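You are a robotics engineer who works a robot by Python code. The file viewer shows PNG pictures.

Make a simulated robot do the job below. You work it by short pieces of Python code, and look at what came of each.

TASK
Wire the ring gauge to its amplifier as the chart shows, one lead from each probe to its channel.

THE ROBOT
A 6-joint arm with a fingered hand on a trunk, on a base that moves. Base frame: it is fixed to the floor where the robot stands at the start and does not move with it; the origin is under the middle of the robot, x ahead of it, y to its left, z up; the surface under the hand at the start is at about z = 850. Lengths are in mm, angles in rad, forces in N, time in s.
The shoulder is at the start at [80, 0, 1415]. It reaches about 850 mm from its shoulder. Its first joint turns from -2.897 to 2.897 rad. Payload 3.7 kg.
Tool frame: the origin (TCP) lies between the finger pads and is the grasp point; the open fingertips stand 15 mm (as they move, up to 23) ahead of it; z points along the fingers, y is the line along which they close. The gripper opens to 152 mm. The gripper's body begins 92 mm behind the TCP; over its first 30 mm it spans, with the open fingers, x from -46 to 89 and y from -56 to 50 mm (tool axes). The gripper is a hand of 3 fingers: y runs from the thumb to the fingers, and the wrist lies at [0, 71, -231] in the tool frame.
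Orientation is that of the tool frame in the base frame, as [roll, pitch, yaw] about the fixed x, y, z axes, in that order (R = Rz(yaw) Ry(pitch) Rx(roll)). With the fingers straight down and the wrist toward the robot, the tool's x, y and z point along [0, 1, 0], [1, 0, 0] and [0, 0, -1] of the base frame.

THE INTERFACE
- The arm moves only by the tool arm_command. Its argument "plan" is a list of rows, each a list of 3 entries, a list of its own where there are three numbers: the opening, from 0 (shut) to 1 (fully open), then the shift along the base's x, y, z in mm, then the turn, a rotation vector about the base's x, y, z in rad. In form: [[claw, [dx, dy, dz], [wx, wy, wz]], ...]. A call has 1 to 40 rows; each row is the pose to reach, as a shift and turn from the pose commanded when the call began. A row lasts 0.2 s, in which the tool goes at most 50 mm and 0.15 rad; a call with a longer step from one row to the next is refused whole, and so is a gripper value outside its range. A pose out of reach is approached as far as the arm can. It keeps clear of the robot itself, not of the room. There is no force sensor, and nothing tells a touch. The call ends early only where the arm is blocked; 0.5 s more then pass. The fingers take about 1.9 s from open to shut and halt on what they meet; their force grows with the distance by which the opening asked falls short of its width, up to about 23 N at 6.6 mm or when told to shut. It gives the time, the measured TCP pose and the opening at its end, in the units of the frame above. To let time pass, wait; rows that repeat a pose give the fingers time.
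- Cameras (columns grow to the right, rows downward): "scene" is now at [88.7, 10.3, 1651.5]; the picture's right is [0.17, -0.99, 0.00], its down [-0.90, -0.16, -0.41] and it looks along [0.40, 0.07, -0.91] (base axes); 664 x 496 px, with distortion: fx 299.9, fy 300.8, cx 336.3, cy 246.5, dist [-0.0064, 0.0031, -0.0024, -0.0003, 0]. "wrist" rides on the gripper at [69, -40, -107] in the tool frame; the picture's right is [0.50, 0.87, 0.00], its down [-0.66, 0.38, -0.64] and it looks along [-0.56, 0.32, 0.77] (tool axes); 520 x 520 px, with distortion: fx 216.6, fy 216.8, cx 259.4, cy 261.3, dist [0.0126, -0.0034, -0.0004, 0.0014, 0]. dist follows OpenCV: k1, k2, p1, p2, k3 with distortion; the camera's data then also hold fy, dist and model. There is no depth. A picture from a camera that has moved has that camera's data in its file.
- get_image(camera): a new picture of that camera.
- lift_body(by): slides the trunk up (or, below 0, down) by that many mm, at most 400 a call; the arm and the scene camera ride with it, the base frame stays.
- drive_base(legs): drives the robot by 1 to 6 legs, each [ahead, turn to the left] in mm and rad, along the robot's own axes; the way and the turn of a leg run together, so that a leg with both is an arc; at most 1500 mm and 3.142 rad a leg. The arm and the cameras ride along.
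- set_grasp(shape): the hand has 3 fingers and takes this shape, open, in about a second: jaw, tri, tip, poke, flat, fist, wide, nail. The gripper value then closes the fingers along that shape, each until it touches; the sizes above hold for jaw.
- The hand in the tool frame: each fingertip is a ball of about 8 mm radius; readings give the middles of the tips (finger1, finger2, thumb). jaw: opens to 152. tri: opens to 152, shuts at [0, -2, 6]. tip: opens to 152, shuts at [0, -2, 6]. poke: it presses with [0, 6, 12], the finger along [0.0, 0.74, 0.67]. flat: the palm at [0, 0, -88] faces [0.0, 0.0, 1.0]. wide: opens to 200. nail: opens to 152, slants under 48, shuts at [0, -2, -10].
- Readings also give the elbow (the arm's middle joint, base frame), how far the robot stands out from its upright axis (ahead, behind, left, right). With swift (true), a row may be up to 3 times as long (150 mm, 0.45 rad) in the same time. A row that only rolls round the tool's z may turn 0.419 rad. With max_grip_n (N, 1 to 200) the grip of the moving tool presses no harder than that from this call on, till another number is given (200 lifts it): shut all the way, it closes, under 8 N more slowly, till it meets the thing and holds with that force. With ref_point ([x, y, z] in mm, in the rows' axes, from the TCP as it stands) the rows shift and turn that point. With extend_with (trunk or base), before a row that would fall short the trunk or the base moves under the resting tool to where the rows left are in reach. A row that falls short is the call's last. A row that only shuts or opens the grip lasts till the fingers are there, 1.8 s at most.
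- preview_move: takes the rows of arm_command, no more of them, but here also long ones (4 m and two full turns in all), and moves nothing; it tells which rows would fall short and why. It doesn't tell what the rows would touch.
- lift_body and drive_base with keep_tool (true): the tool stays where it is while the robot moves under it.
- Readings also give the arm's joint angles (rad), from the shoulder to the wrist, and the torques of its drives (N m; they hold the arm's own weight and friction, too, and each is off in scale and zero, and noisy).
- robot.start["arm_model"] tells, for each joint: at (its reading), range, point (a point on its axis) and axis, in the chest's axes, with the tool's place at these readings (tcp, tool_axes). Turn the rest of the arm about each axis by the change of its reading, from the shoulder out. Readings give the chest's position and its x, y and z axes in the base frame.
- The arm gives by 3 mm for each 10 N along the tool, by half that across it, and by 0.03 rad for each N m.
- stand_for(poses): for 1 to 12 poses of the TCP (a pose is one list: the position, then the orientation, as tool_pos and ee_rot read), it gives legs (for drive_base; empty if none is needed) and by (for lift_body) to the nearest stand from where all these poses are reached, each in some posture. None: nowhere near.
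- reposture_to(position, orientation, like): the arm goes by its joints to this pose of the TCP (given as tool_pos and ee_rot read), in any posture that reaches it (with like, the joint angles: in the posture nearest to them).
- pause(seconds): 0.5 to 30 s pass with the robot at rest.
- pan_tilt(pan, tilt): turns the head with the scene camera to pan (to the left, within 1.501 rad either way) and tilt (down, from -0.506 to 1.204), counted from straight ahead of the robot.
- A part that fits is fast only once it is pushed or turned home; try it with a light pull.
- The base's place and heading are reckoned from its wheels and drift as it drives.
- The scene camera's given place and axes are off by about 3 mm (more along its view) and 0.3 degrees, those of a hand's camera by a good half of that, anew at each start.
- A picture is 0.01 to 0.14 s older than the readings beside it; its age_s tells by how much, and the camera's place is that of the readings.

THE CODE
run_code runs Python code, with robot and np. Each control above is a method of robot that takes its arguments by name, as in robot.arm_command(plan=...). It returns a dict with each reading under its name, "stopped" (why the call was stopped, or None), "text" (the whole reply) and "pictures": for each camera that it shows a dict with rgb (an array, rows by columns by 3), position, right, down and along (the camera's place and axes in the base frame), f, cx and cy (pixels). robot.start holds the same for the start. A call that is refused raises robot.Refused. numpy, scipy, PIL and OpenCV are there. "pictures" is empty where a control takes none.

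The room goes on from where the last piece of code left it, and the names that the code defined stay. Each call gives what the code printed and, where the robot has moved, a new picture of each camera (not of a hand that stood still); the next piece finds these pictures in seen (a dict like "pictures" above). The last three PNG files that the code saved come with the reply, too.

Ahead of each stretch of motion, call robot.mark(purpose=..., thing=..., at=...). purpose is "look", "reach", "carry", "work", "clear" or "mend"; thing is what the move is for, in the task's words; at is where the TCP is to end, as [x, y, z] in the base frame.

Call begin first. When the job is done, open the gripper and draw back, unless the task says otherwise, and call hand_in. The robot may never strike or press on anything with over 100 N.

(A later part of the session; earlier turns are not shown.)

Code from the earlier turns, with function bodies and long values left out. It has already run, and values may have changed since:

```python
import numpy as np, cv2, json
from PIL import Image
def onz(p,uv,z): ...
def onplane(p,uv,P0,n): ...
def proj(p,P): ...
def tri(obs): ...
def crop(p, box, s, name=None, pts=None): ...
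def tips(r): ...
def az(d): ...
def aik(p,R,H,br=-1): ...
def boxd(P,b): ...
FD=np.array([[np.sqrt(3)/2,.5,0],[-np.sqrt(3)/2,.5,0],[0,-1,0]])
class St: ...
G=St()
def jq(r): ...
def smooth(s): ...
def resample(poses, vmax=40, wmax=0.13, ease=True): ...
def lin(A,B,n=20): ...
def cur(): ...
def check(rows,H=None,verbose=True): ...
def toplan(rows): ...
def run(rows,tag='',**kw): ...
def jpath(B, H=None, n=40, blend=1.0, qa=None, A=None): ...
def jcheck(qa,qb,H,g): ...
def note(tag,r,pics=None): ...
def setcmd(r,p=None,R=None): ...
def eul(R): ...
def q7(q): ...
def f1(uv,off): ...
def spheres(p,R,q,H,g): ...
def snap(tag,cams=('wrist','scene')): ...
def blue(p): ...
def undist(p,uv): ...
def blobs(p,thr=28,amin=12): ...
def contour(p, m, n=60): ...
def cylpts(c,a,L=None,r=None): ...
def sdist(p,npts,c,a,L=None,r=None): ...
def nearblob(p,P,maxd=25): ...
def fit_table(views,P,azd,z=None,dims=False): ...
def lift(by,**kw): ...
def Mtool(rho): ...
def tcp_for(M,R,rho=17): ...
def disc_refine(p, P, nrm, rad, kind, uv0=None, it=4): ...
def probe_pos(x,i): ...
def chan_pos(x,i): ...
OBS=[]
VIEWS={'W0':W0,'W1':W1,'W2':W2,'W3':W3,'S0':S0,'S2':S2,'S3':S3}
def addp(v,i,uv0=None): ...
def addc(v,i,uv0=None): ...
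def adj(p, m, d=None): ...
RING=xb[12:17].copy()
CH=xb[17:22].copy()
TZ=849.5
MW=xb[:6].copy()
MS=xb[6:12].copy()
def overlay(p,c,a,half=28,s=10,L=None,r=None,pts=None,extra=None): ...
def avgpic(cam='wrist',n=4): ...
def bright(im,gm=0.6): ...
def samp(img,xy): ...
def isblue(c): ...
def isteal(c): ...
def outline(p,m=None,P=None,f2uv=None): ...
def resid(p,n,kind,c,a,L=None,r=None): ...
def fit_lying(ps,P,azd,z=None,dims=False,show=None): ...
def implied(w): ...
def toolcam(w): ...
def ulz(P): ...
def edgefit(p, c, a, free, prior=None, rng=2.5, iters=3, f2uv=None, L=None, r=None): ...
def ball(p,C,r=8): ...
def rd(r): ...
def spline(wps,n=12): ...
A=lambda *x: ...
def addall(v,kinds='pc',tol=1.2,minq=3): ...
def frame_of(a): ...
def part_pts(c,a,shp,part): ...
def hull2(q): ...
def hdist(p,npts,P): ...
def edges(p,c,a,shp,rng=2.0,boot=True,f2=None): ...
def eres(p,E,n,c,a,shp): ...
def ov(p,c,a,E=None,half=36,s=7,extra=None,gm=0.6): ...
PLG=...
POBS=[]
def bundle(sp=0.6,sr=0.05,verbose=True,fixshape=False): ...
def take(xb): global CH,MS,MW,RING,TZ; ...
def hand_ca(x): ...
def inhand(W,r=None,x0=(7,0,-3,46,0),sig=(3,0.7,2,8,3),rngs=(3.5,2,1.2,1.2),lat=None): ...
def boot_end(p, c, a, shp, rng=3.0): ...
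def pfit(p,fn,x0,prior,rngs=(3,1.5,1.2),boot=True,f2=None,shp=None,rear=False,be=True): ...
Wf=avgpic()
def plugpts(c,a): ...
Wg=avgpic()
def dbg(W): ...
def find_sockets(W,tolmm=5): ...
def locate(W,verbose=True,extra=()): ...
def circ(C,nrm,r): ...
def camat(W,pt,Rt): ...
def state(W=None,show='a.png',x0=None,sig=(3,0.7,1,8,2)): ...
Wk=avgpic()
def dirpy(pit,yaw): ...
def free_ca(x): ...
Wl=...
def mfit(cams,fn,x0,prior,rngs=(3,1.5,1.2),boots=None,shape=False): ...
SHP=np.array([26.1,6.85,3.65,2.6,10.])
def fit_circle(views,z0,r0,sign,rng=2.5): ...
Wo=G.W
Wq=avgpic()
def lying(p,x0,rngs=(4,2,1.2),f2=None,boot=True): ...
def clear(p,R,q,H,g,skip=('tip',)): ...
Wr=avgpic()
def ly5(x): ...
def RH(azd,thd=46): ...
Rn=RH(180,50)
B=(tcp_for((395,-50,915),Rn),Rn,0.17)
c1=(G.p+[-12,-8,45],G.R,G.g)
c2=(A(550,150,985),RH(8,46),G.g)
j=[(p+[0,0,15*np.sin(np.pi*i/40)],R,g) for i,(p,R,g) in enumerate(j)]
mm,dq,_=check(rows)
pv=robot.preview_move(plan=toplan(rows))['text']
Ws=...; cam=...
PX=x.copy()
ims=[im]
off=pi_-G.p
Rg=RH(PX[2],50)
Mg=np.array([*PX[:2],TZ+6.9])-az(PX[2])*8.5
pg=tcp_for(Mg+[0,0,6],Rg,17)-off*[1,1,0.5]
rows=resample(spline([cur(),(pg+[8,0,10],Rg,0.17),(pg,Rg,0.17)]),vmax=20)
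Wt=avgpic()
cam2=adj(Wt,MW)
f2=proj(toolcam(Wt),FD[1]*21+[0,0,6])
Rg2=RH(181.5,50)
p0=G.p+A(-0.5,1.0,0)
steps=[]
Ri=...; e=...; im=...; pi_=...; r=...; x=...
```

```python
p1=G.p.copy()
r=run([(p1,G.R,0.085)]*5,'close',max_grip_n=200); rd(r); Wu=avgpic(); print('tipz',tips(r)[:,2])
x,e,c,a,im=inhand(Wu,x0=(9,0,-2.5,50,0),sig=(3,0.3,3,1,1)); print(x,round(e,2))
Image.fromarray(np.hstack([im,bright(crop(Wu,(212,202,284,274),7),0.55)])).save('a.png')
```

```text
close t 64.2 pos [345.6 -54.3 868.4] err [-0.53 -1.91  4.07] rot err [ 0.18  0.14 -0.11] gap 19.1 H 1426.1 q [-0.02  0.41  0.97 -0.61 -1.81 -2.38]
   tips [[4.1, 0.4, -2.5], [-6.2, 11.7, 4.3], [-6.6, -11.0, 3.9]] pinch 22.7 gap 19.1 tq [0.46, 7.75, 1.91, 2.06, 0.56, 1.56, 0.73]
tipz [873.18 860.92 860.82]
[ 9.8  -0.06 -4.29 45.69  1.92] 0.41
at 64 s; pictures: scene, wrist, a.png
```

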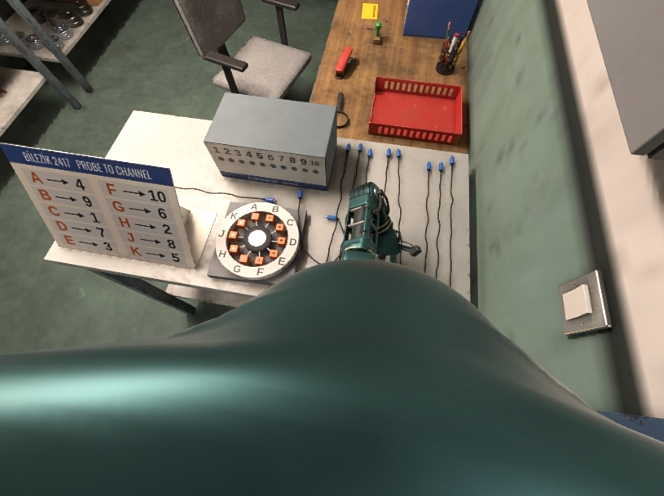

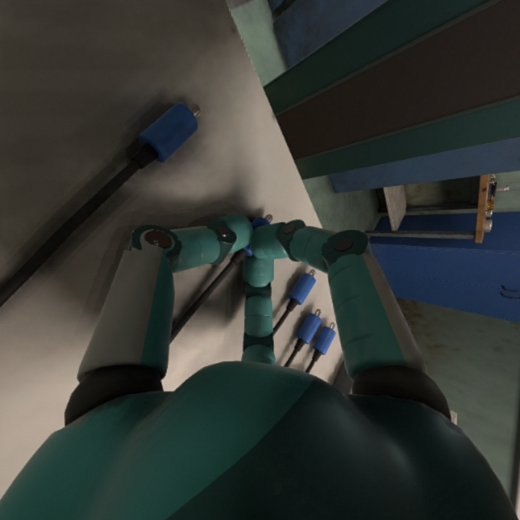

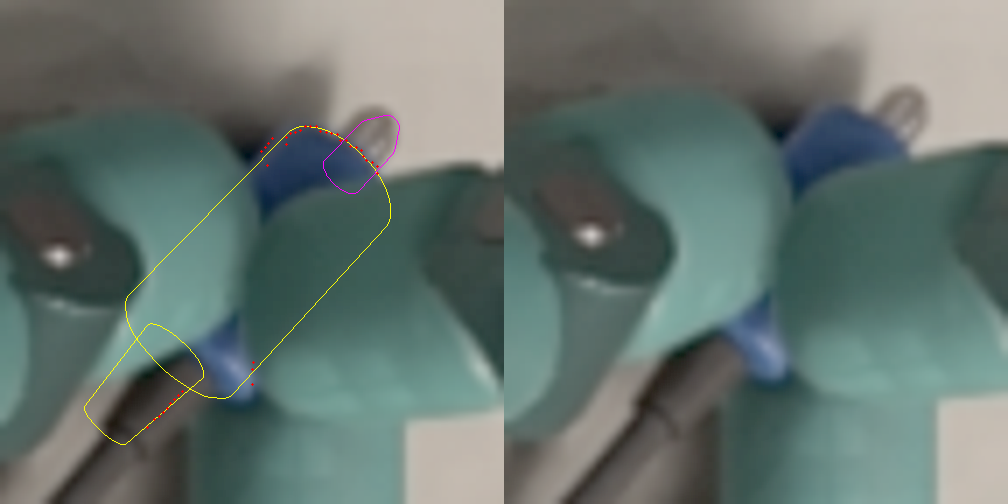

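```python
p1=G.p.copy()
r=run([(p1+[0,0,4],G.R,G.g),(p1+[0,0,8],G.R,G.g),(p1+[0,0,11],G.R,G.g),(p1+[0,0,11],G.R,G.g)],'up'); rd(r); Wv=avgpic(); print('tipz',tips(r)[:,2])
Image.fromarray(np.hstack([bright(crop(w,(205,195,300,290),8),0.55) for w in (Wu,Wv)])).save('a.png')
```

```text
up t 65.5 pos [344.6 -54.4 875.2] err [-1.53 -2.01 -0.13] rot err [ 0.09 -0.02 -0.24] gap 14.8 H 1426.5 q [-0.02  0.39  1.03 -0.61 -1.84 -2.4 ]
   tips [[4.5, -0.5, 0.2], [-5.9, 9.3, 4.3], [-5.3, -9.6, 4.5]] pinch 19.0 gap 14.8 tq [0.55, 9.62, 2.0, 3.05, -0.28, -0.34, 0.07]
tipz [878.48 867.9  868.21]
at 66 s; pictures: scene, wrist, a.png
```

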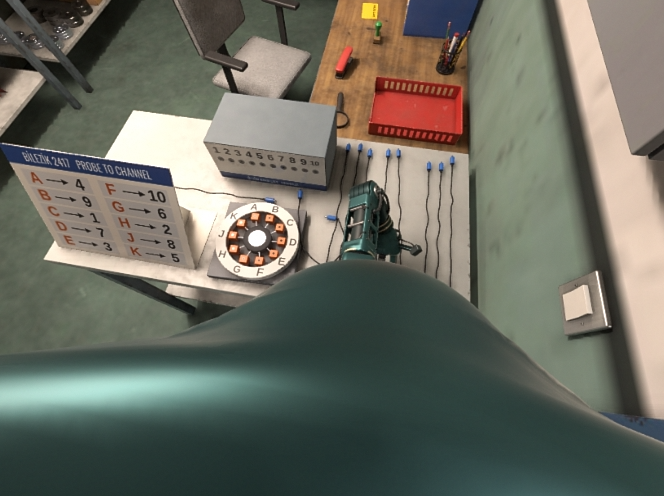

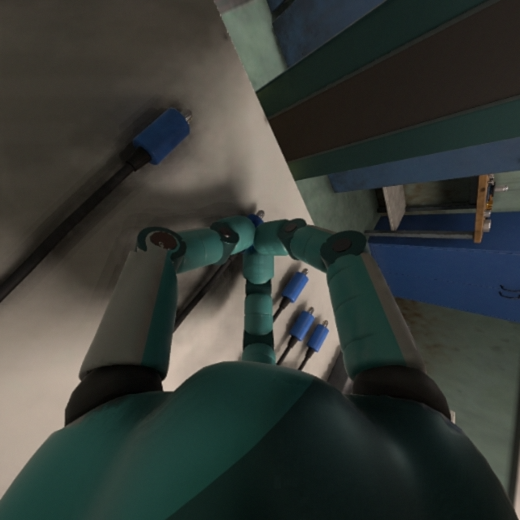

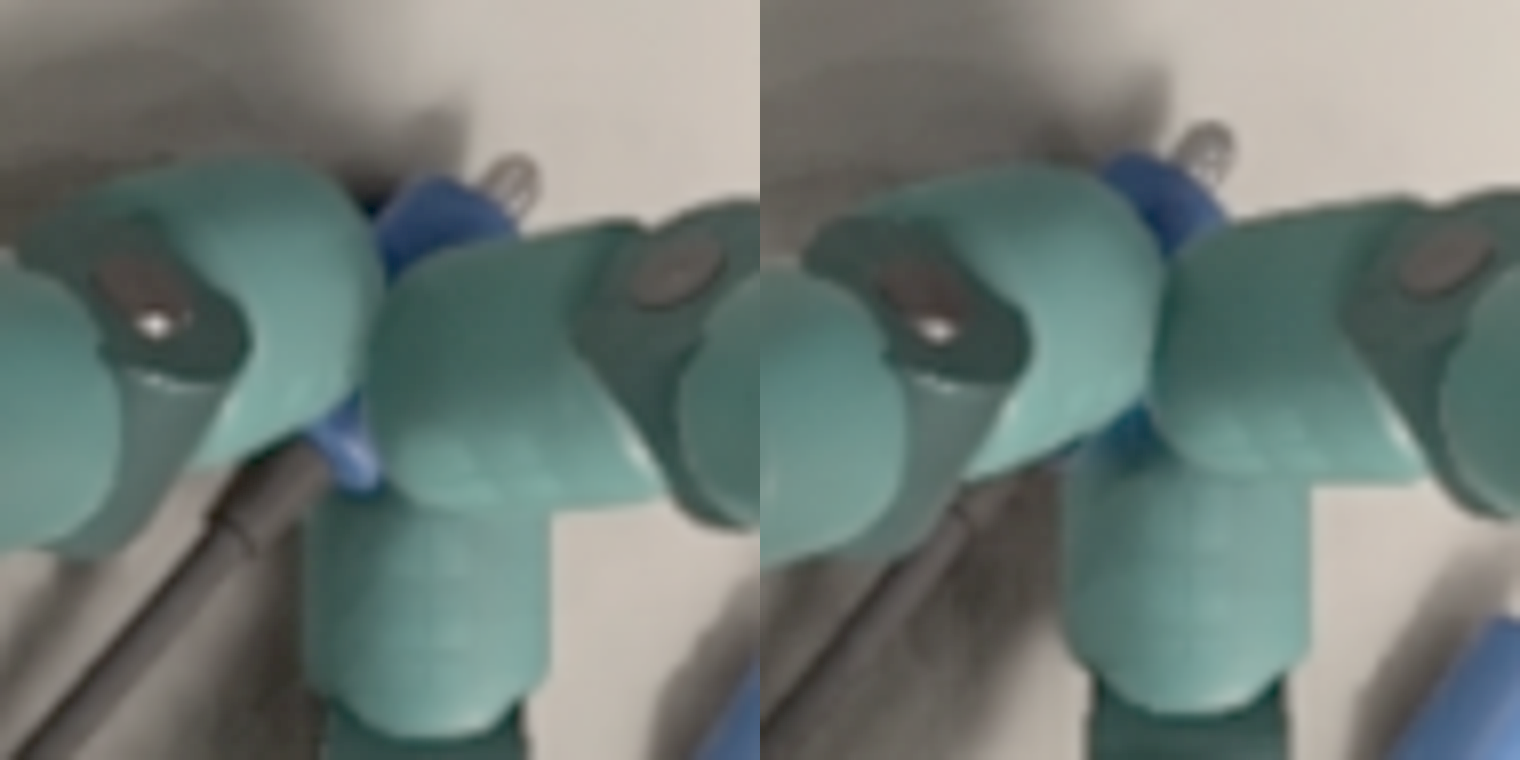

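```python
for H in (1426,1450,1478):
    print(H,[(t_,round(aik(tcp_for((344.5,-54,856),RH(182,t_)),RH(182,t_),H)[1],2)) for t_ in (20,25,30,33,36,40)])
```

```text
1426 [(20, np.float64(0.34)), (25, np.float64(0.29)), (30, np.float64(0.25)), (33, np.float64(0.23)), (36, np.float64(0.22)), (40, np.float64(0.2))]
1450 [(20, np.float64(0.42)), (25, np.float64(0.37)), (30, np.float64(0.33)), (33, np.float64(0.31)), (36, np.float64(0.3)), (40, np.float64(0.29))]
1478 [(20, np.float64(0.51)), (25, np.float64(0.46)), (30, np.float64(0.42)), (33, np.float64(0.41)), (36, np.float64(0.4)), (40, np.float64(0.39))]
at 66 s; pictures: none, as the robot has not moved
```

```python
robot.mark(purpose='mend',thing='near plug of a straight lead, for probe K',at=[343,-53,863])
Rg=RH(182,33); off=A(-1.4,-1.9,0.5)
Mg=A(336,-53.4,TZ+6.9)-az(182)*8.0
pg=tcp_for(Mg,Rg,17)-off
rows=[(G.p+[0,0,3],RH(182,45),0.18),(pg+[0,0,13],RH(182,39),0.18),(pg+[0,0,10],Rg,0.17),(pg+[0,0,6],Rg,0.17)]
r=run(rows,'hover'); rd(r); W=avgpic(n=3); pi_,Ri=implied(W)
x,e,E,im=lying(adj(W,MW),[336,-53.4,182],f2=f2); print('   plug',x,'M',pi_+Ri@Mtool(17),'tipz',(tips(r))[:,2]); ims=[im]
d=(np.array([*x[:2],0])-az(x[2])*8.0)-(pi_+Ri@Mtool(17)); d[2]=0; print(d)
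pg=pg+d
r=run([(pg+[0,0,1],Rg,0.17),(pg+[0,0,-3.5],Rg,0.17)],'press'); rd(r); Ww=avgpic(n=3); pi_,Ri=implied(Ww)
x,e,E,im=lying(adj(Ww,MW),x,f2=f2); print('   plug',x,'M',pi_+Ri@Mtool(17),'tipz',(tips(r))[:,2]); ims.append(im)
Image.fromarray(np.hstack(ims)).save('a.png')
```

```text
hover t 66.8 pos [341.2 -52.8 872.5] err [-0.5  -1.45  0.47] rot err [ 0.07 -0.04 -0.09] gap 26.9 H 1426.5 q [-0.03  0.16  1.5  -0.61 -1.79 -2.37]
   tips [[22.4, -0.7, 6.3], [-10.7, 18.9, 6.2], [-10.4, -18.2, 6.5]] pinch 37.1 gap 26.9 tq [0.87, 7.78, 2.1, 3.96, -0.41, 0.01, 0.12]
   plug [335.84 -55.32 188.15] M [343.72 -51.57 860.78] tipz [879.43 861.5  861.36]
[ 0.04 -2.61  0.  ]
press t 67.6 pos [340.8 -56.3 868.6] err [-0.94 -2.34  6.07] rot err [-0.18 -0.22 -0.04] gap 26.1 H 1425.0 q [-0.03  0.17  1.48 -0.61 -1.77 -2.37]
   tips [[22.4, -0.7, 6.3], [-8.9, 16.1, 5.1], [-8.0, -14.9, 3.8]] pinch 31.1 gap 26.1 tq [-0.79, 4.34, 2.2, 0.32, 2.07, 1.36, 0.86]
   plug [334.01 -56.23 187.87] M [343.45 -55.87 859.33] tipz [875.46 859.42 861.11]
at 68 s; pictures: scene, wrist, a.png
```

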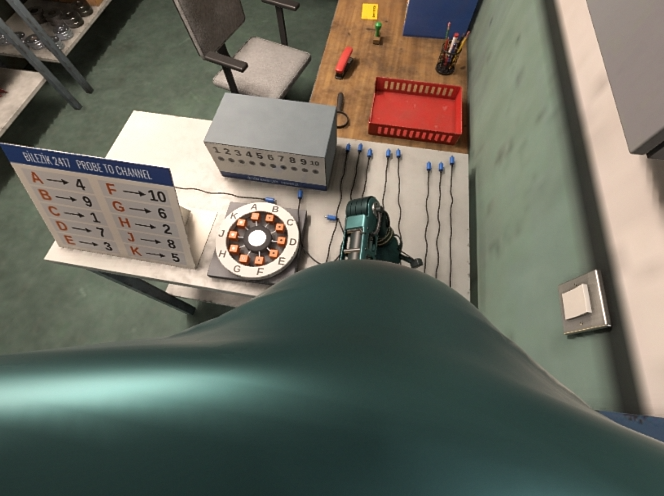

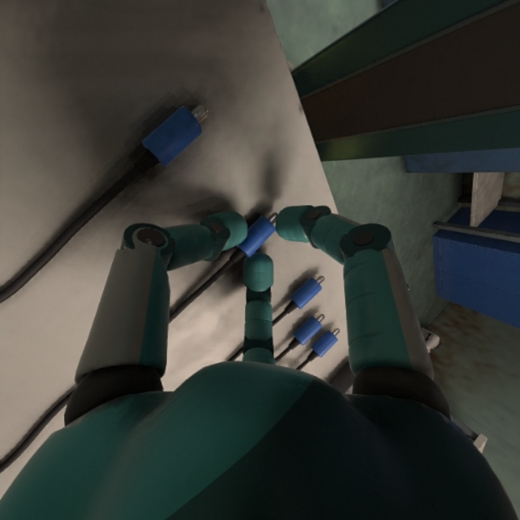

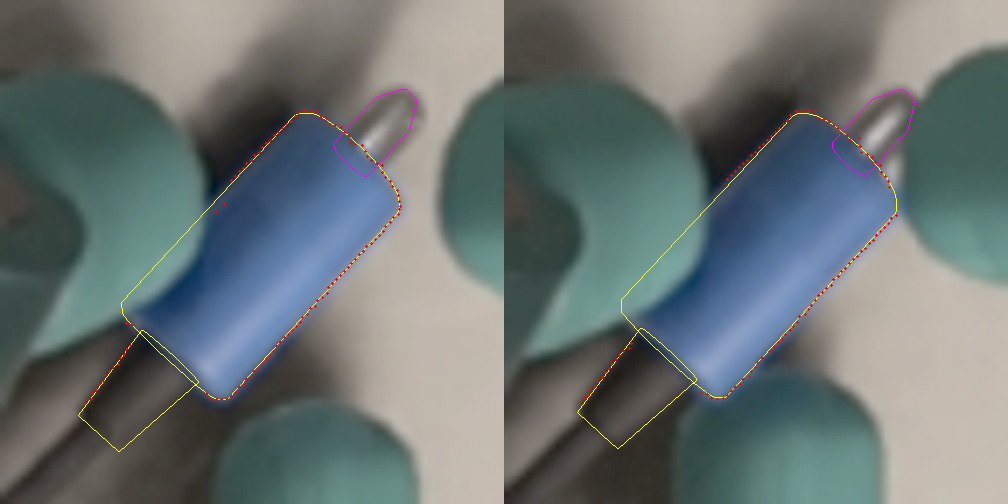

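```python
for nm,W in dict(Wf=Wf,Wg=Wg,Wk=Wk,Wl=Wl,Wo=Wo,Wq=Wq,Wr=Wr).items():
    VIEWS[nm]=W; OBS+= [(nm,o[0],o[1],o[3]) for o in find_sockets(W)]
PLG.update(n4=([335.6,-54,182],0),n5=([340,-128,180],0),n3=([325,17,181],0))
POBS=[o for o in POBS if o[0] not in ('W6','W9')]
VIEWS.update(Ws=Ws,Wt=Wt,Ww=Ww)
def addplug(v,k):
    p=adj(VIEWS[v],MW); x0=list(PLG[k][0]); b=nearblob(p,(*x0[:2],857),12)
    if b is None: print('none',v,k); return
    x,e,E,im=lying(p,x0); 
    if e<0.45 and len(E)>25: POBS.append((v,k,E,undist(p,E[:,:2])))
    print(v,k,x,round(e,2),len(E))
for v,k in [('Ws','n5'),('Ws','n4'),('Ws','n2'),('Ws','n1'),('Wt','n5'),('Wt','n4'),('Wt','n3'),('Wt','n2'),('Wt','n1'),('Ww','n5'),('Ww','n3'),('Ww','n2'),('Ww','n1'),('W1','n3'),('Wf','Y'),('Wo','Y'),('Wq','Y'),('Wr','Y')]: addplug(v,k)
xb,(VB,PB)=bundle(sp=0.8,sr=0.06)
```

```text
Ws n5 [ 341.96 -128.49  186.17] 0.25 127
Ws n4 [335.69 -54.65 180.6 ] 0.31 86
Ws n2 [341.71  56.06 179.29] 0.25 76
Ws n1 [334.78  92.17 179.26] 0.33 70
Wt n5 [ 341.76 -128.49  186.35] 0.34 203
Wt n4 [335.43 -53.88 182.32] 0.32 96
Wt n3 [324.03  17.87 180.31] 0.27 108
Wt n2 [341.57  57.97 178.28] 0.26 104
Wt n1 [334.78  93.81 179.97] 0.27 93
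Ww n5 [ 341.56 -127.82  186.46] 0.35 224
Ww n3 [323.86  18.27 180.91] 0.28 119
Ww n2 [341.5   57.98 179.77] 0.26 109
Ww n1 [334.85  94.33 179.9 ] 0.21 100
W1 n3 [325.44  17.06 181.58] 0.25 68
Wf Y [564.08 305.26 -89.83] 0.21 206
Wo Y [562.   304.74 -90.09] 0.12 206
Wq Y [562.87 304.3  -90.08] 0.2 216
Wr Y [563.58 303.33 -85.24] 0.75 144
S0 rms 0.01 []; S2 rms 0.09 []; S3 rms 0.1 []; S4 rms 0.08 []; S5 rms 0.08 []; W0 rms 0.11 []; W1 rms 0.14 [('p', 4, [0.4, -0.1])]; W2 rms 0.3 [('p', 1, [-0.4, 0.1])]; W5 rms 0.13 []; Wf rms 0.14 []; Wg rms 0.31 []; Wk rms 0.1 []; Wl rms 0.23 [('c', 6, [-0.0, 0.4])]; Wo rms 0.18 []; Wq rms 0.19 []; Wr rms 0.19 []; W2 XR mad 0.18; W4 XR mad 0.4; W0 Y mad 0.18; W1 Y mad 0.28; W5 Y mad 0.27; W0 XL mad 0.24; W1 n1 mad 0.36; W2 n1 mad 0.5; W1 n2 mad 0.31; W2 n2 mad 0.31; Ws n5 mad 0.8; Ws n4 mad 0.39; Ws n2 mad 0.22; Ws n1 mad 0.34; Wt n5 mad 1.37; Wt n4 mad 0.35; Wt n3 mad 0.29; Wt n2 mad 0.37; Wt n1 mad 0.46; Ww n5 mad 1.49; Ww n3 mad 0.37; Ww n2 mad 0.31; Ww n1 mad 0.28; W1 n3 mad 0.27; Wf Y mad 0.29; Wo Y mad 0.27; Wq Y mad 0.18; 
cost 809.0167607965498 
wrist [ 1.18  1.18 -2.94 -0.15 -0.03 -0.07] [0.48 0.41 0.79 0.06 0.05 0.09] 
scene [ 1.93  2.4   7.23 -0.   -0.09 -0.02] [1.48 1.76 2.05 0.11 0.1  0.09] 
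ring [413.82 294.32 895.38  69.89  20.34] [0.45 0.5  0.78 0.17 0.09] 
chan [627.   309.7  943.97  31.98   0.24] [0.48 0.62 0.73 0.07 0.1 ] 
table,shape [849.84  25.78   6.82   3.71   2.66] [0.76 0.1  0.02 0.11 0.09]
{'XL': array([599.41, 456.21,  90.01]), 'XR': array([600.09, -19.03, -89.88]), 'Y': array([562.38, 304.04, -89.37]), 'n1': array([334.46,  92.29, 180.97]), 'n2': array([341.39,  56.16, 180.03]), 'n3': array([324.37,  16.82, 180.98]), 'n4': array([335.3 , -54.32, 182.02]), 'n5': array([ 341.16, -128.22,  182.12])}
{'S0': array([-0.  ,  0.  , -0.  , -0.  ,  0.02,  0.  ]), 'S2': array([ 0.  , -0.  , -0.  , -0.  , -0.  , -0.01]), 'S3': array([ 0.  ,  0.01,  0.  ,  0.02, -0.01, -0.01]), 'S4': array([-0.  , -0.01, -0.01, -0.01, -0.01,  0.02]), 'S5': array([-0.  , -0.01, -0.01, -0.01, -0.01,  0.02]), 'W0': array([ 0.2 ,  0.19,  0.75,  0.04, -0.18,  0.05]), 'W1': array([-0.25,  0.1 , -0.31,  0.06,  0.17,  0.03]), 'W2': array([ 0.19, -0.1 ,  0.35, -0.1 , -0.01,  0.01]), 'W4': array([ 0.25, -0.32,  0.05, -0.31, -0.1 ,  0.11]), 'W5': array([-0.17, -0.15,  0.82, -0.13, -0.13,  0.03]), 'Wf': array([-0.2 , -0.2 , -0.57, -0.09,  0.32, -0.1 ]), 'Wg': array([-0.15, -0.06, -0.26,  0.01,  0.16, -0.02]), 'Wk': array([-0.28, -0.33, -0.25, -0.2 ,  0.35, -0.14]), 'Wl': array([-0.32, -0.11, -0.32, -0.04,  0.28, -0.01]), 'Wo': array([ 0.21, -0.02, -0.44, -0.07, -0.09,  0.02]), 'Wq': array([-0.03, -0.08,  0.57, -0.01,  0.05,  0.09]), 'Wr': array([-0.01,  0.39, -0.56,  0.02,  0.43,  0.25]), 'Ws': array([-0.2 ,  0.07,  0.05, -0.05,  0.15, -0.12]), 'Wt': array([-0.51,  0.22, -0.37, -0.17,  0.11, -0.13]), 'Ww': array([-0.29, -0.28, -0.04, -0.19,  0.08, -0.16])}
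at 68 s; pictures: none, as the robot has not moved
```

```python
PLG.update(n4=([335.5,-54.2,182],0),n5=([341.7,-128.3,186.3],0),n3=([324.2,17.8,180.6],0),n1=([334.8,93.4,180],0),n2=([341.6,57.3,179.3],0),Y=([562.8,304.5,-89.9],0))
def bundle(sp=0.8,sr=0.06,verbose=True,iters=8):
    vn=sorted({o[0] for o in OBS}|{o[0] for o in POBS}); pn=sorted({o[1] for o in POBS}); o=27; op=o+6*len(vn)
    x=np.r_[MW,MS,RING,CH,TZ,SHP[:4],np.zeros(6*len(vn)),np.concatenate([PLG[k][0] for k in pn])]
    blocks=[]
    def cam(x,v): i=vn.index(v); return adj(VIEWS[v],x[:6] if v[0]=='W' else x[6:12],x[o+6*i:o+6+6*i])
    def vidx(v): i=vn.index(v); return list(range(0,6) if v[0]=='W' else range(6,12))+list(range(o+6*i,o+6+6*i))
    for v in vn:
        oo=[b for b in OBS if b[0]==v]
        if oo: blocks.append((v,vidx(v)+list(range(12,22)),lambda x,v=v,oo=oo:(np.atleast_2d(proj(cam(x,v),[probe_pos(x[12:17],b[2]) if b[1]=='p' else chan_pos(x[17:22],b[2]) for b in oo]))-np.array([b[3] for b in oo])).ravel(),0.12,0.3))
    for v,k,E,n in POBS:
        j=op+3*pn.index(k)
        blocks.append((v+k,vidx(v)+list(range(22,27))+[j,j+1,j+2],lambda x,v=v,E=E,n=n,j=j:eres(cam(x,v),E,n,np.array([x[j],x[j+1],x[22]+x[24]]),az(x[j+2]),np.r_[x[23:27],10]),0.25*np.sqrt(len(E)/5),0.4))
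    sig=np.full(len(x),1e4); sig[:12]=[1.5,1.5,2.2]+[0.17]*3+[3,3,4.5]+[0.3]*3; sig[o:op]=([sp]*3+[sr]*3)*len(vn); mu=np.where(sig<1e3,0,x)
    for it in range(iters):
        Hh=np.diag(1/sig**2); g=(x-mu)/sig**2; rep=[]
        for nm,idx,f,s,hub in blocks:
            e=f(x); J=np.zeros((len(e),len(idx)))
            for a_,i in enumerate(idx): y=x.copy(); y[i]+=0.01; J[:,a_]=(f(y)-e)/0.01
            w=1/s**2/np.sqrt(1+(e/hub)**2); Hh[np.ix_(idx,idx)]+=J.T@(J*w[:,None]); g[idx]+=J.T@(w*e); rep.append('%s %.2f'%(nm,1.48*np.median(np.abs(e))))
        dx=-np.linalg.solve(Hh,g); x=x+dx
        if np.abs(dx).max()<0.02: break
    sd=np.sqrt(np.diag(np.linalg.inv(Hh))); V={v:cam(x,v) for v in vn}; Pp=dict(zip(pn,x[op:].reshape(-1,3)))
    if verbose:
        print('; '.join(rep)); print(it,'wrist',x[:6],sd[:6],'\nscene',x[6:12],sd[6:12],'\nring',x[12:17],sd[12:17],'\nchan',x[17:22],sd[17:22],'\ntable,shape',x[22:27],sd[22:27]); print(Pp); print({v:d.round(2).tolist() for v,d in zip(vn,x[o:op].reshape(-1,6)) if v[0]=='W'})
    return x,(V,Pp)
xb,(VB,PB)=bundle()
```

```text
S0 0.01; S2 0.10; S3 0.10; S4 0.08; S5 0.08; W0 0.09; W1 0.07; W2 0.02; W5 0.07; Wf 0.05; Wg 0.10; Wk 0.09; Wl 0.13; Wo 0.14; Wq 0.10; Wr 0.08; W2XR 0.19; W4XR 0.27; W0Y 0.17; W1Y 0.23; W5Y 0.24; W0XL 0.18; W1n1 0.23; W2n1 0.34; W1n2 0.25; W2n2 0.31; Wsn5 0.29; Wsn4 0.41; Wsn2 0.21; Wsn1 0.30; Wtn5 0.31; Wtn4 0.25; Wtn3 0.24; Wtn2 0.28; Wtn1 0.35; Wwn5 0.37; Wwn3 0.27; Wwn2 0.27; Wwn1 0.24; W1n3 0.23; WfY 0.26; WoY 0.13; WqY 0.12
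4 wrist [ 0.98  2.   -3.13 -0.09  0.03 -0.04] [0.46 0.39 0.77 0.05 0.05 0.08] 
scene [ 2.31  2.57  7.57  0.01 -0.15  0.06] [1.43 1.68 1.94 0.11 0.09 0.08] 
ring [413.6  294.34 896.58  69.82  20.32] [0.41 0.49 0.76 0.16 0.08] 
chan [626.63 309.5  944.67  31.97   0.17] [0.45 0.59 0.71 0.07 0.09] 
table,shape [850.74  25.99   6.79   3.59   2.44] [0.73 0.13 0.03 0.14 0.12]
{'XL': array([599.27, 455.41,  89.72]), 'XR': array([599.82, -17.3 , -89.17]), 'Y': array([562.08, 303.97, -89.87]), 'n1': array([335.6 ,  93.16, 180.17]), 'n2': array([342.43,  57.  , 179.91]), 'n3': array([325.01,  17.45, 180.86]), 'n4': array([336.55, -53.73, 181.82]), 'n5': array([ 342.92, -127.52,  186.53])}
{'W0': [0.56, 0.47, 1.0, -0.02, -0.02, -0.02], 'W1': [-1.39, 0.24, -0.29, 0.02, 0.04, 0.01], 'W2': [0.31, -0.14, 0.46, -0.0, 0.01, 0.01], 'W4': [0.29, -0.49, 0.31, -0.01, -0.0, 0.0], 'W5': [0.28, -0.32, 1.57, 0.03, -0.03, -0.03], 'Wf': [-0.64, -0.52, -0.91, 0.0, 0.03, 0.01], 'Wg': [0.71, -0.17, -1.29, 0.02, 0.0, -0.01], 'Wk': [-0.79, -0.93, -0.52, 0.01, 0.02, -0.03], 'Wl': [-0.84, -0.11, 0.04, -0.02, 0.0, 0.02], 'Wo': [0.75, -0.0, -0.38, 0.0, -0.02, 0.01], 'Wq': [-0.2, 0.08, 1.25, 0.01, -0.02, 0.01], 'Wr': [0.57, 1.07, -1.11, -0.03, 0.01, 0.02], 'Ws': [0.21, 0.53, 0.7, 0.02, 0.0, -0.02], 'Wt': [-0.21, 0.48, -0.33, 0.03, -0.0, -0.01], 'Ww': [0.41, -0.14, -0.2, 0.01, -0.01, 0.01]}
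at 68 s; pictures: none, as the robot has not moved
```

```python
take(xb); SHP=np.array([26.0,6.8,3.6,2.45,10.]); PL=26.; PR=6.8
def hand(W=None,r=None,x0=(8,0,-2,40,0),yaw=0.,tag=''):
    W=avgpic() if W is None else W; r=G.r if r is None else r; G.W=W
    p=toolcam(W); x0=np.array(x0,float); t=np.array(r['fingertips']); lat=0.866*(t[1]@FD[1]-t[2]@FD[2])/2*0.6
    xp=x0.copy(); xp[1]=lat; xp[4]=yaw; f2=proj(p,FD[1]*15+[0,0,6])
    x,e,E=pfit(p,hand_ca,x0,lambda x:(x-xp)/np.array((4,0.2,4,15,0.4)),(3.5,2,1.2,1.2),f2=f2,be=False); c,a=hand_ca(x)
    tt=ulz(t); Mm=(tt[1]+tt[2])/2; th=np.radians(x[3]); nn=np.array([np.sin(th),0,-np.cos(th)])
    print('  ',tag,'hx',x,'res %.2f n %d'%(e,len(E)),'delta %.1f'%((ulz(c)-Mm)@nn),'tip',ulz(plugpts(c,a)))
    G.hx=x; return x,ov(p,c,a,E,half=36,s=7)
p1=G.p+[0,0,2.0]
r=run([(p1,G.R,0.085)]*4,'close',max_grip_n=5); rd(r); x,im0=hand(x0=(9,0,-2,33,0),yaw=-5)
r=run([(p1+[0,0,4],G.R,G.g),(p1+[0,0,9],G.R,G.g),(p1+[0,0,14],G.R,G.g)],'up'); rd(r); x,im1=hand(x0=x,yaw=-4)
Image.fromarray(np.hstack([im0,im1])).save('a.png')
```

```text
close t 68.9 pos [342.1 -56.2 868.2] err [ 0.36 -2.24  3.67] rot err [-0.1  -0.16 -0.04] gap 17.7 H 1426.4 q [-0.02  0.17  1.48 -0.61 -1.77 -2.37]
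   tips [[15.5, -0.2, 5.2], [-6.8, 13.3, 5.4], [-6.3, -12.7, 5.1]] pinch 26.0 gap 17.7 tq [0.61, 6.12, 1.93, 1.64, 0.76, 0.26, 0.4]
    hx [ 8.41  0.32  0.96 40.81 -4.82] res 0.50 n 51 delta -0.5 tip [15.28 -2.2  24.75]
up t 69.9 pos [339.2 -54.6 878.7] err [-2.54 -0.64  0.17] rot err [0.04 0.09 0.06] gap 15.5 H 1426.3 q [-0.02  0.16  1.53 -0.61 -1.81 -2.4 ]
   tips [[12.7, 0.0, 3.8], [-5.8, 10.6, 4.6], [-6.0, -11.6, 4.6]] pinch 22.3 gap 15.5 tq [1.45, 7.81, 2.04, 3.49, -0.46, -0.18, 0.1]
    hx [ 8.41  0.32  0.96 40.81 -4.82] res 9.00 n 5 delta -1.4 tip [15.28 -2.2  24.75]
at 70 s; pictures: scene, wrist, a.png
```

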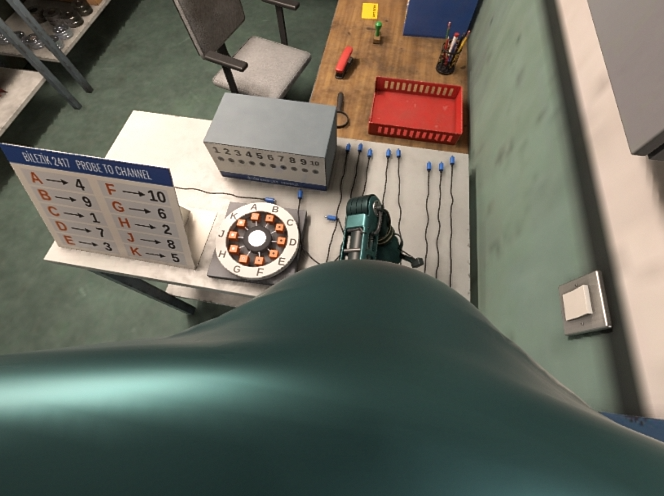

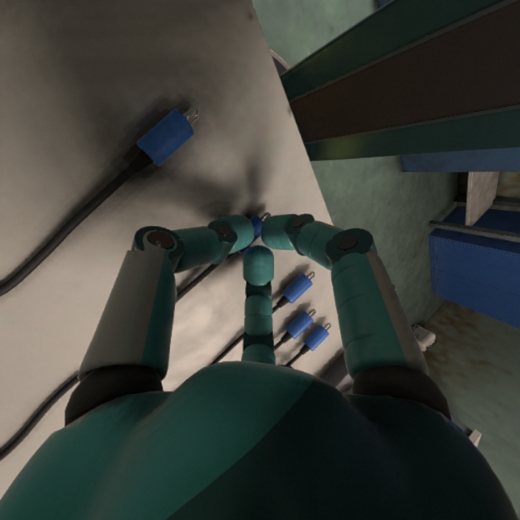

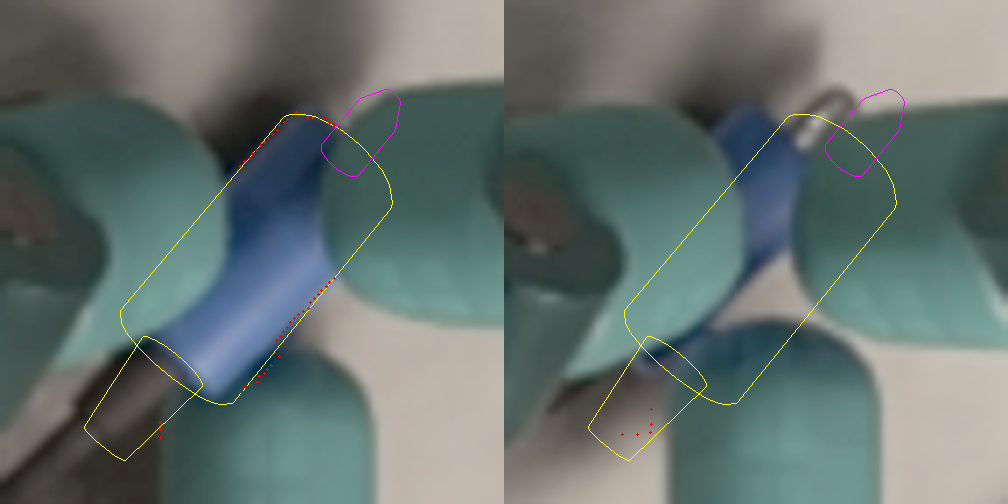

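```python
Rg=RH(186,48); off=A(-1.6,-1.7,0.5)
Mg=A(335,-55.5,TZ+6.8)-az(186)*7.5
pg=tcp_for(Mg,Rg,17)-off
rows=[(G.p+[0,0,3],RH(184,39),0.18),(pg+[0,0,11],RH(185,45),0.18),(pg+[0,0,8],Rg,0.17),(pg+[0,0,7],Rg,0.17)]
r=run(rows,'hover'); rd(r); W=avgpic(n=3); pi_,Ri=implied(W)
x,e,E,im=lying(adj(W,MW),[335,-55.5,186],f2=f2); print('   plug',x,e,'M',pi_+Ri@Mtool(17),'tipz',(tips(r))[:,2]); PX=x.copy(); Image.fromarray(im).save('a.png')
# the amplifier's top corner, from the pictures taken so far
for nm in ('W5','Wf','Wg','Wo'):
    p=VB[nm]; print(nm,proj(p,[627,134,1006]))
ims=[crop(VIEWS[nm],(int(u)-20,int(v)-20,int(u)+20,int(v)+20),10,pts=proj(VB[nm],[627,134,1006])) for nm in ('W5','Wf','Wg') for u,v in [proj(VB[nm],[627,134,1006])]]
Image.fromarray(np.hstack(ims)).save('b.png')
```

```text
hover t 71.0 pos [342.1 -52.6 876.8] err [-0.96  0.52  2.23] rot err [-0.19  0.28  0.11] gap 25.2 H 1426.4 q [-0.06  0.34  1.14 -0.64 -1.83 -2.46]
   tips [[20.9, -0.6, 5.5], [-10.8, 17.5, 5.8], [-10.4, -18.4, 5.5]] pinch 35.8 gap 25.2 tq [0.33, 9.3, 1.81, 3.21, -0.48, -0.25, 0.09]
   plug [334.77 -54.57 184.03] 0.3312757751843434 M [341.22 -53.18 865.45] tipz [888.74 864.81 865.45]
W5 [401.54 222.64]
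Wf [388.11 253.13]
Wg [393.29 286.53]
Wo [381.88 292.95]
at 71 s; pictures: scene, wrist, a.png, b.png
```

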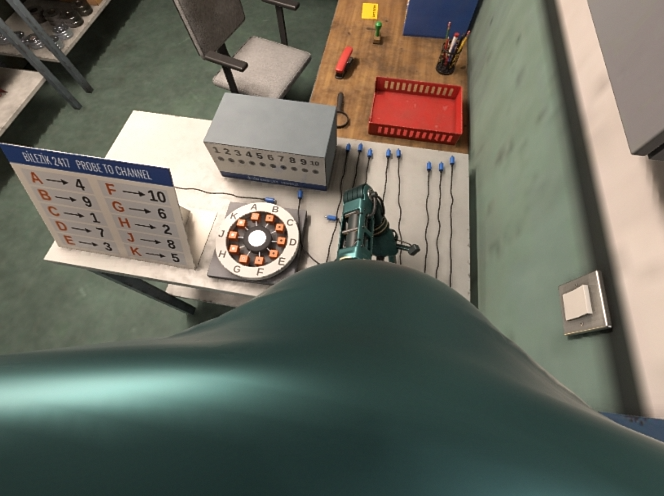

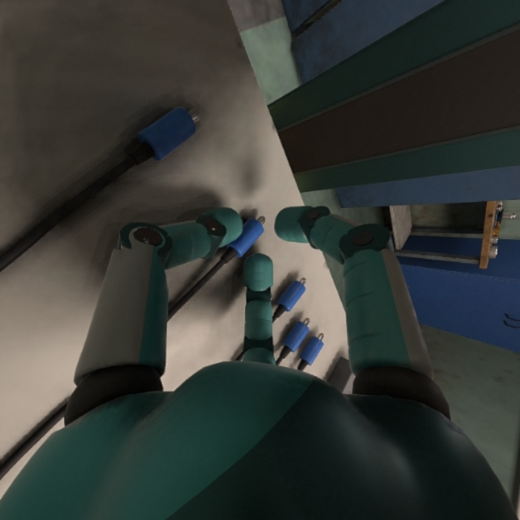

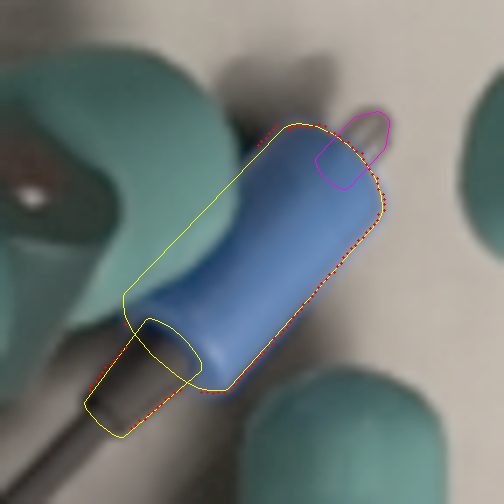

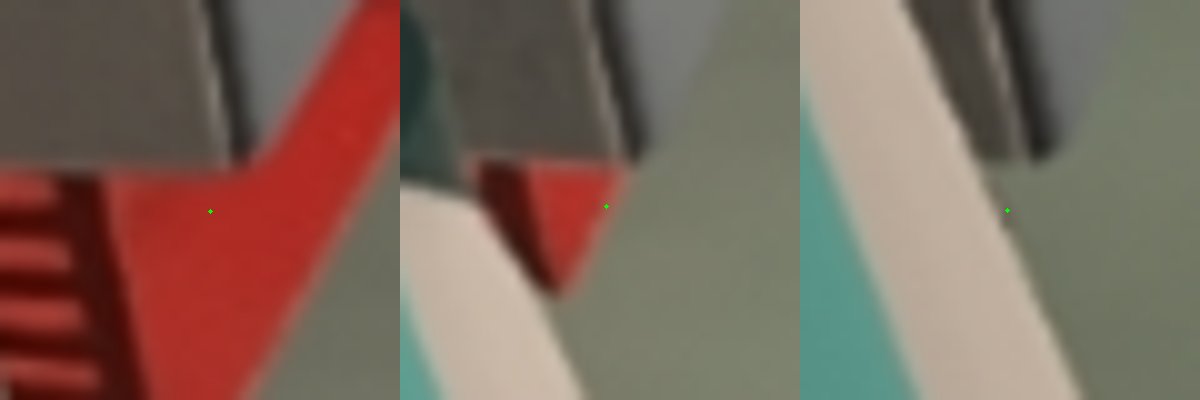

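```python
for nm,uv in (('W5',(404.8,218.3)),('Wf',(391,248.8)),('Wg',(396.8,282))): print(onplane(VB[nm],uv,chan_pos(CH,9),az(CH[4])))
print(tri([(VB['W5'],(404.8,218.3)),(VB['Wf'],(391,248.8)),(VB['Wg'],(396.8,282))]))
Mnow=pi_+Ri@Mtool(17); Mg=np.array([*PX[:2],0])-az(PX[2])*7.0; d=Mg-Mnow; d[2]=0
Rg=RH(184.5,48); p1=G.p+d; zc=-5.2
rows=[(p1+[0,0,zc+1.5],Rg,0.17),(p1+[0,0,zc-1.0],Rg,0.17)]+[(p1+[0,0,zc-2.5],Rg,0.075)]*4
r=run(rows,'close',max_grip_n=4.5); rd(r); print(tips(r)[:,2]); x,im0=hand(x0=(7,0,-2,48,0))
p1=G.p.copy()
r=run([(p1+[0,0,4],G.R,G.g),(p1+[0,0,10],G.R,G.g),(p1+[0,0,17],G.R,G.g)],'up'); rd(r); x,im1=hand(x0=x)
Image.fromarray(np.hstack([im0,im1])).save('a.png')
```

```text
[ 627.14  138.29 1008.65]
[ 627.13  138.67 1008.49]
[ 627.13  139.53 1008.67]
(array([ 629.39,  136.3 , 1007.58]), array([-0.1 ,  0.03,  0.17, -0.06, -0.06,  0.02]))
close t 72.2 pos [342.2 -56.9 867.7] err [-1.4  -2.89  0.83] rot err [-0.34  0.13  0.3 ] gap 18.8 H 1426.3 q [-0.04  0.35  1.09 -0.63 -1.81 -2.42]
   tips [[11.9, 0.3, 3.2], [-8.4, 12.3, 5.3], [-7.7, -13.1, 5.1]] pinch 25.5 gap 18.8 tq [-0.09, 8.53, 1.57, 2.48, 0.44, 0.32, 0.42]
[874.45 857.87 858.65]
    hx [ 6.31 -0.33 -0.7  47.92 -0.14] res 0.36 n 43 delta -1.1 tip [10.22 -0.4  27.11]
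up t 73.3 pos [341.3 -54.1 883.6] err [-2.3  -0.09 -0.27] rot err [-0.15  0.25  0.18] gap 15.5 H 1426.1 q [-0.04  0.33  1.18 -0.64 -1.86 -2.47]
   tips [[11.0, 0.8, 4.0], [-8.0, 12.4, 6.4], [-8.0, -13.9, 5.3]] pinch 26.3 gap 15.5 tq [0.86, 8.73, 1.92, 3.26, -0.58, -0.44, 0.02]
    hx [ 7.5  -0.16 -2.36 47.45  0.12] res 0.23 n 60 delta -2.4 tip [ 9.97 -0.1  28.96]
at 73 s; pictures: scene, wrist, a.png
```

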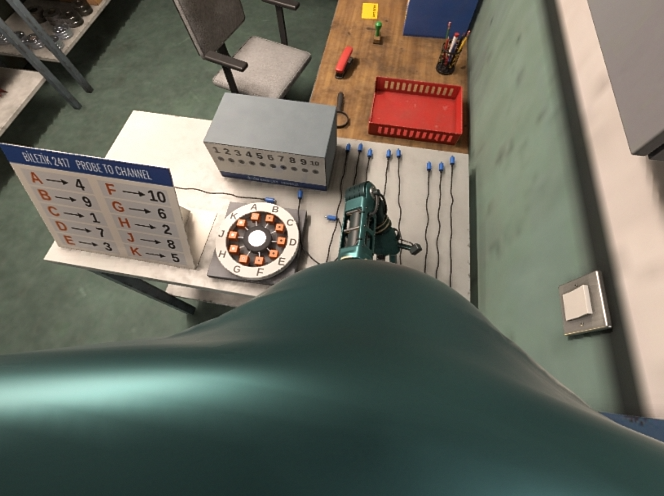

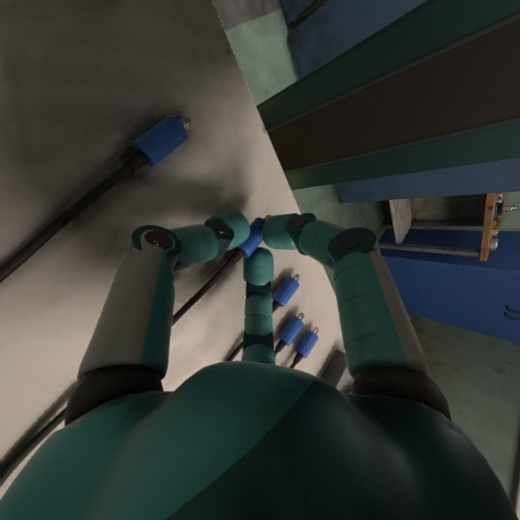

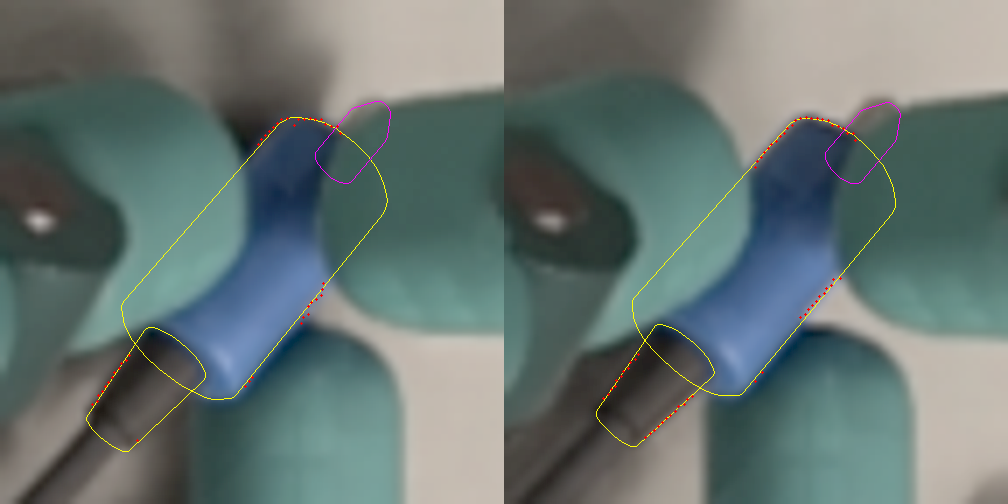

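```python
Wx=G.W; HX=G.hx.copy()
P0=A(299.6,169.6,866); ims=[]
for p in (VB['Ws'],VB['Wt'],VB['S3']):
    u,v=proj(p,P0); print(u,v); ims.append(crop(p,(int(u)-25,int(v)-25,int(u)+25,int(v)+25),8,pts=[u,v]))
ims2=[]
for p,P in ((VB['W0'],A(528,419,866)),(VB['W2'],A(538.8,177.75,866)),(VB['Wr'],A(538.8,177.75,866))):
    u,v=proj(p,P); print(u,v); ims2.append(crop(p,(int(u)-25,int(v)-25,int(u)+25,int(v)+25),8,pts=[u,v]))
Image.fromarray(bright(np.vstack([np.hstack(ims),np.hstack(ims2)]),.7)).save('a.png')
for a_ in (30,45,60,75):
    print(a_,[(H,round(aik(tcp_for((299,169,872),RH(a_,48)),RH(a_,48),H)[1],2),round(aik(tcp_for((628,137,1014),RH(a_,48)),RH(a_,48),H)[1],2)) for H in (1400,1426,1450,1478)])
```

```text
336.85869170241193 301.0543509000047
357.40539084940445 342.9968711735195
286.9572910452941 276.3476756499863
325.4132811999089 44.74688398856233
59.20909993677475 293.76149276209736
200.094796546465 341.46333637995457
30 [(1400, np.float64(0.44), np.float64(0.14)), (1426, np.float64(0.54), np.float64(0.21)), (1450, np.float64(0.64), np.float64(0.27)), (1478, np.float64(0.7), np.float64(0.34))]
45 [(1400, np.float64(0.31), np.float64(0.01)), (1426, np.float64(0.38), np.float64(0.08)), (1450, np.float64(0.45), np.float64(0.14)), (1478, np.float64(0.53), np.float64(0.22))]
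60 [(1400, np.float64(0.06), np.float64(-0.07)), (1426, np.float64(0.14), np.float64(0.0)), (1450, np.float64(0.2), np.float64(0.08)), (1478, np.float64(0.29), np.float64(0.18))]
75 [(1400, np.float64(-0.12), np.float64(-0.0)), (1426, np.float64(-0.04), np.float64(-0.04)), (1450, np.float64(0.03), np.float64(-0.13)), (1478, np.float64(0.12), np.float64(-0.24))]
at 73 s; pictures: a.png
```

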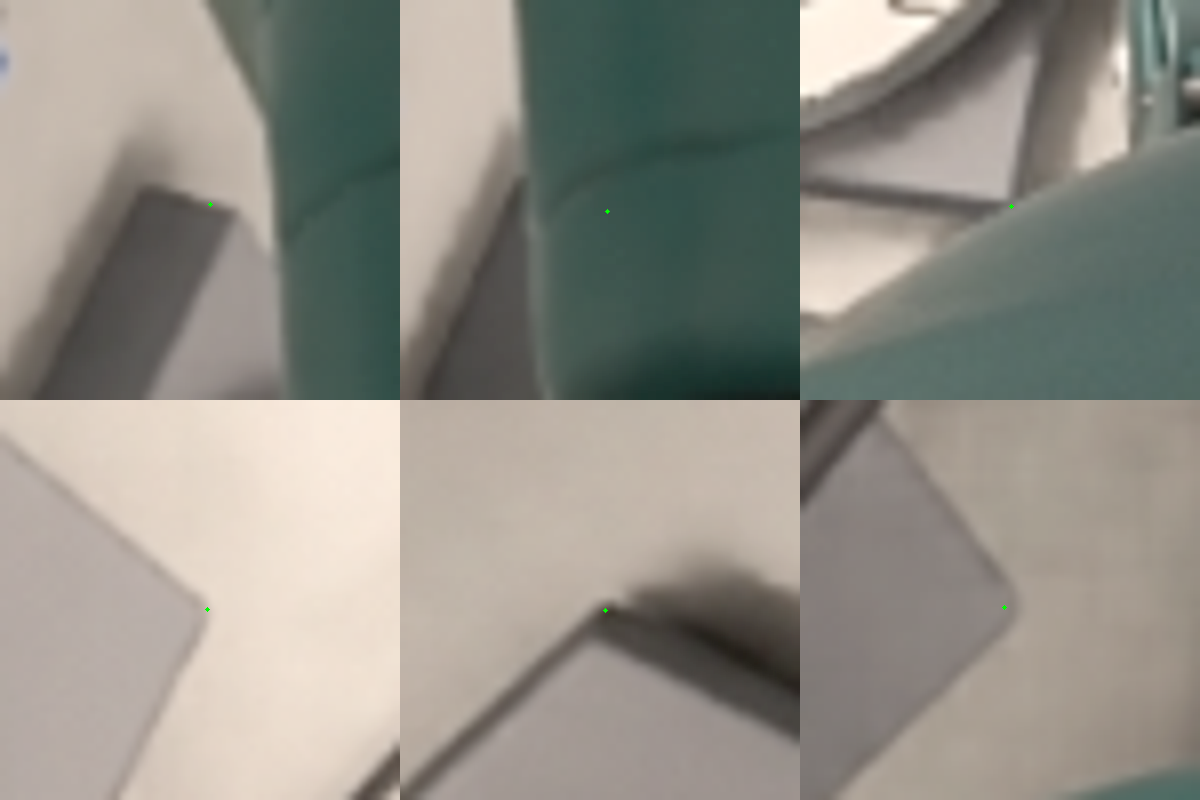

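```python
import inspect, time
W=avgpic('wrist'); S=avgpic('scene')
Image.fromarray(W['rgb']).resize((1040,1040),Image.BICUBIC).save('a.png')
Image.fromarray(S['rgb']).resize((1328,992),Image.BICUBIC).save('b.png')
print(G.r['text'])
```

```text
clock: 73.3
tool_pos: [341.3, -54.1, 883.6]
ee_rot: [2.633, -0.704, -2.347]
finger_gap: 15.5
shape: tip
fingertips: [[9.1, 6.2, 4.0], [-13.1, 6.7, 6.4], [0.0, -16.1, 5.3]]
joint angles: [-0.045, 0.333, 0.0, 1.176, -0.639, -1.864, -2.466]
joint torques: [0.86, 8.73, 1.92, 3.26, -0.58, -0.44, 0.02]
elbow: [224.3, 4.9, 1112.4]
joints allow a turn about the tool's z of: [0.524, -0.524]
trunk travel left (down, up): [-785.0, 55.0]
robot x, y, heading: [0.0, 0.1, -0.003]
stands out: [532.0, 268.0, 304.0, 304.0]
chest position: [0.5, -0.1, 1426.1]
chest axes: [[1.0, 0.0001, -0.0001], [-0.0001, 1.0, 0.0], [0.0001, 0.0, 1.0]]
head pan, tilt: [0.171, 1.15]
at 73 s; pictures: a.png, b.png
```

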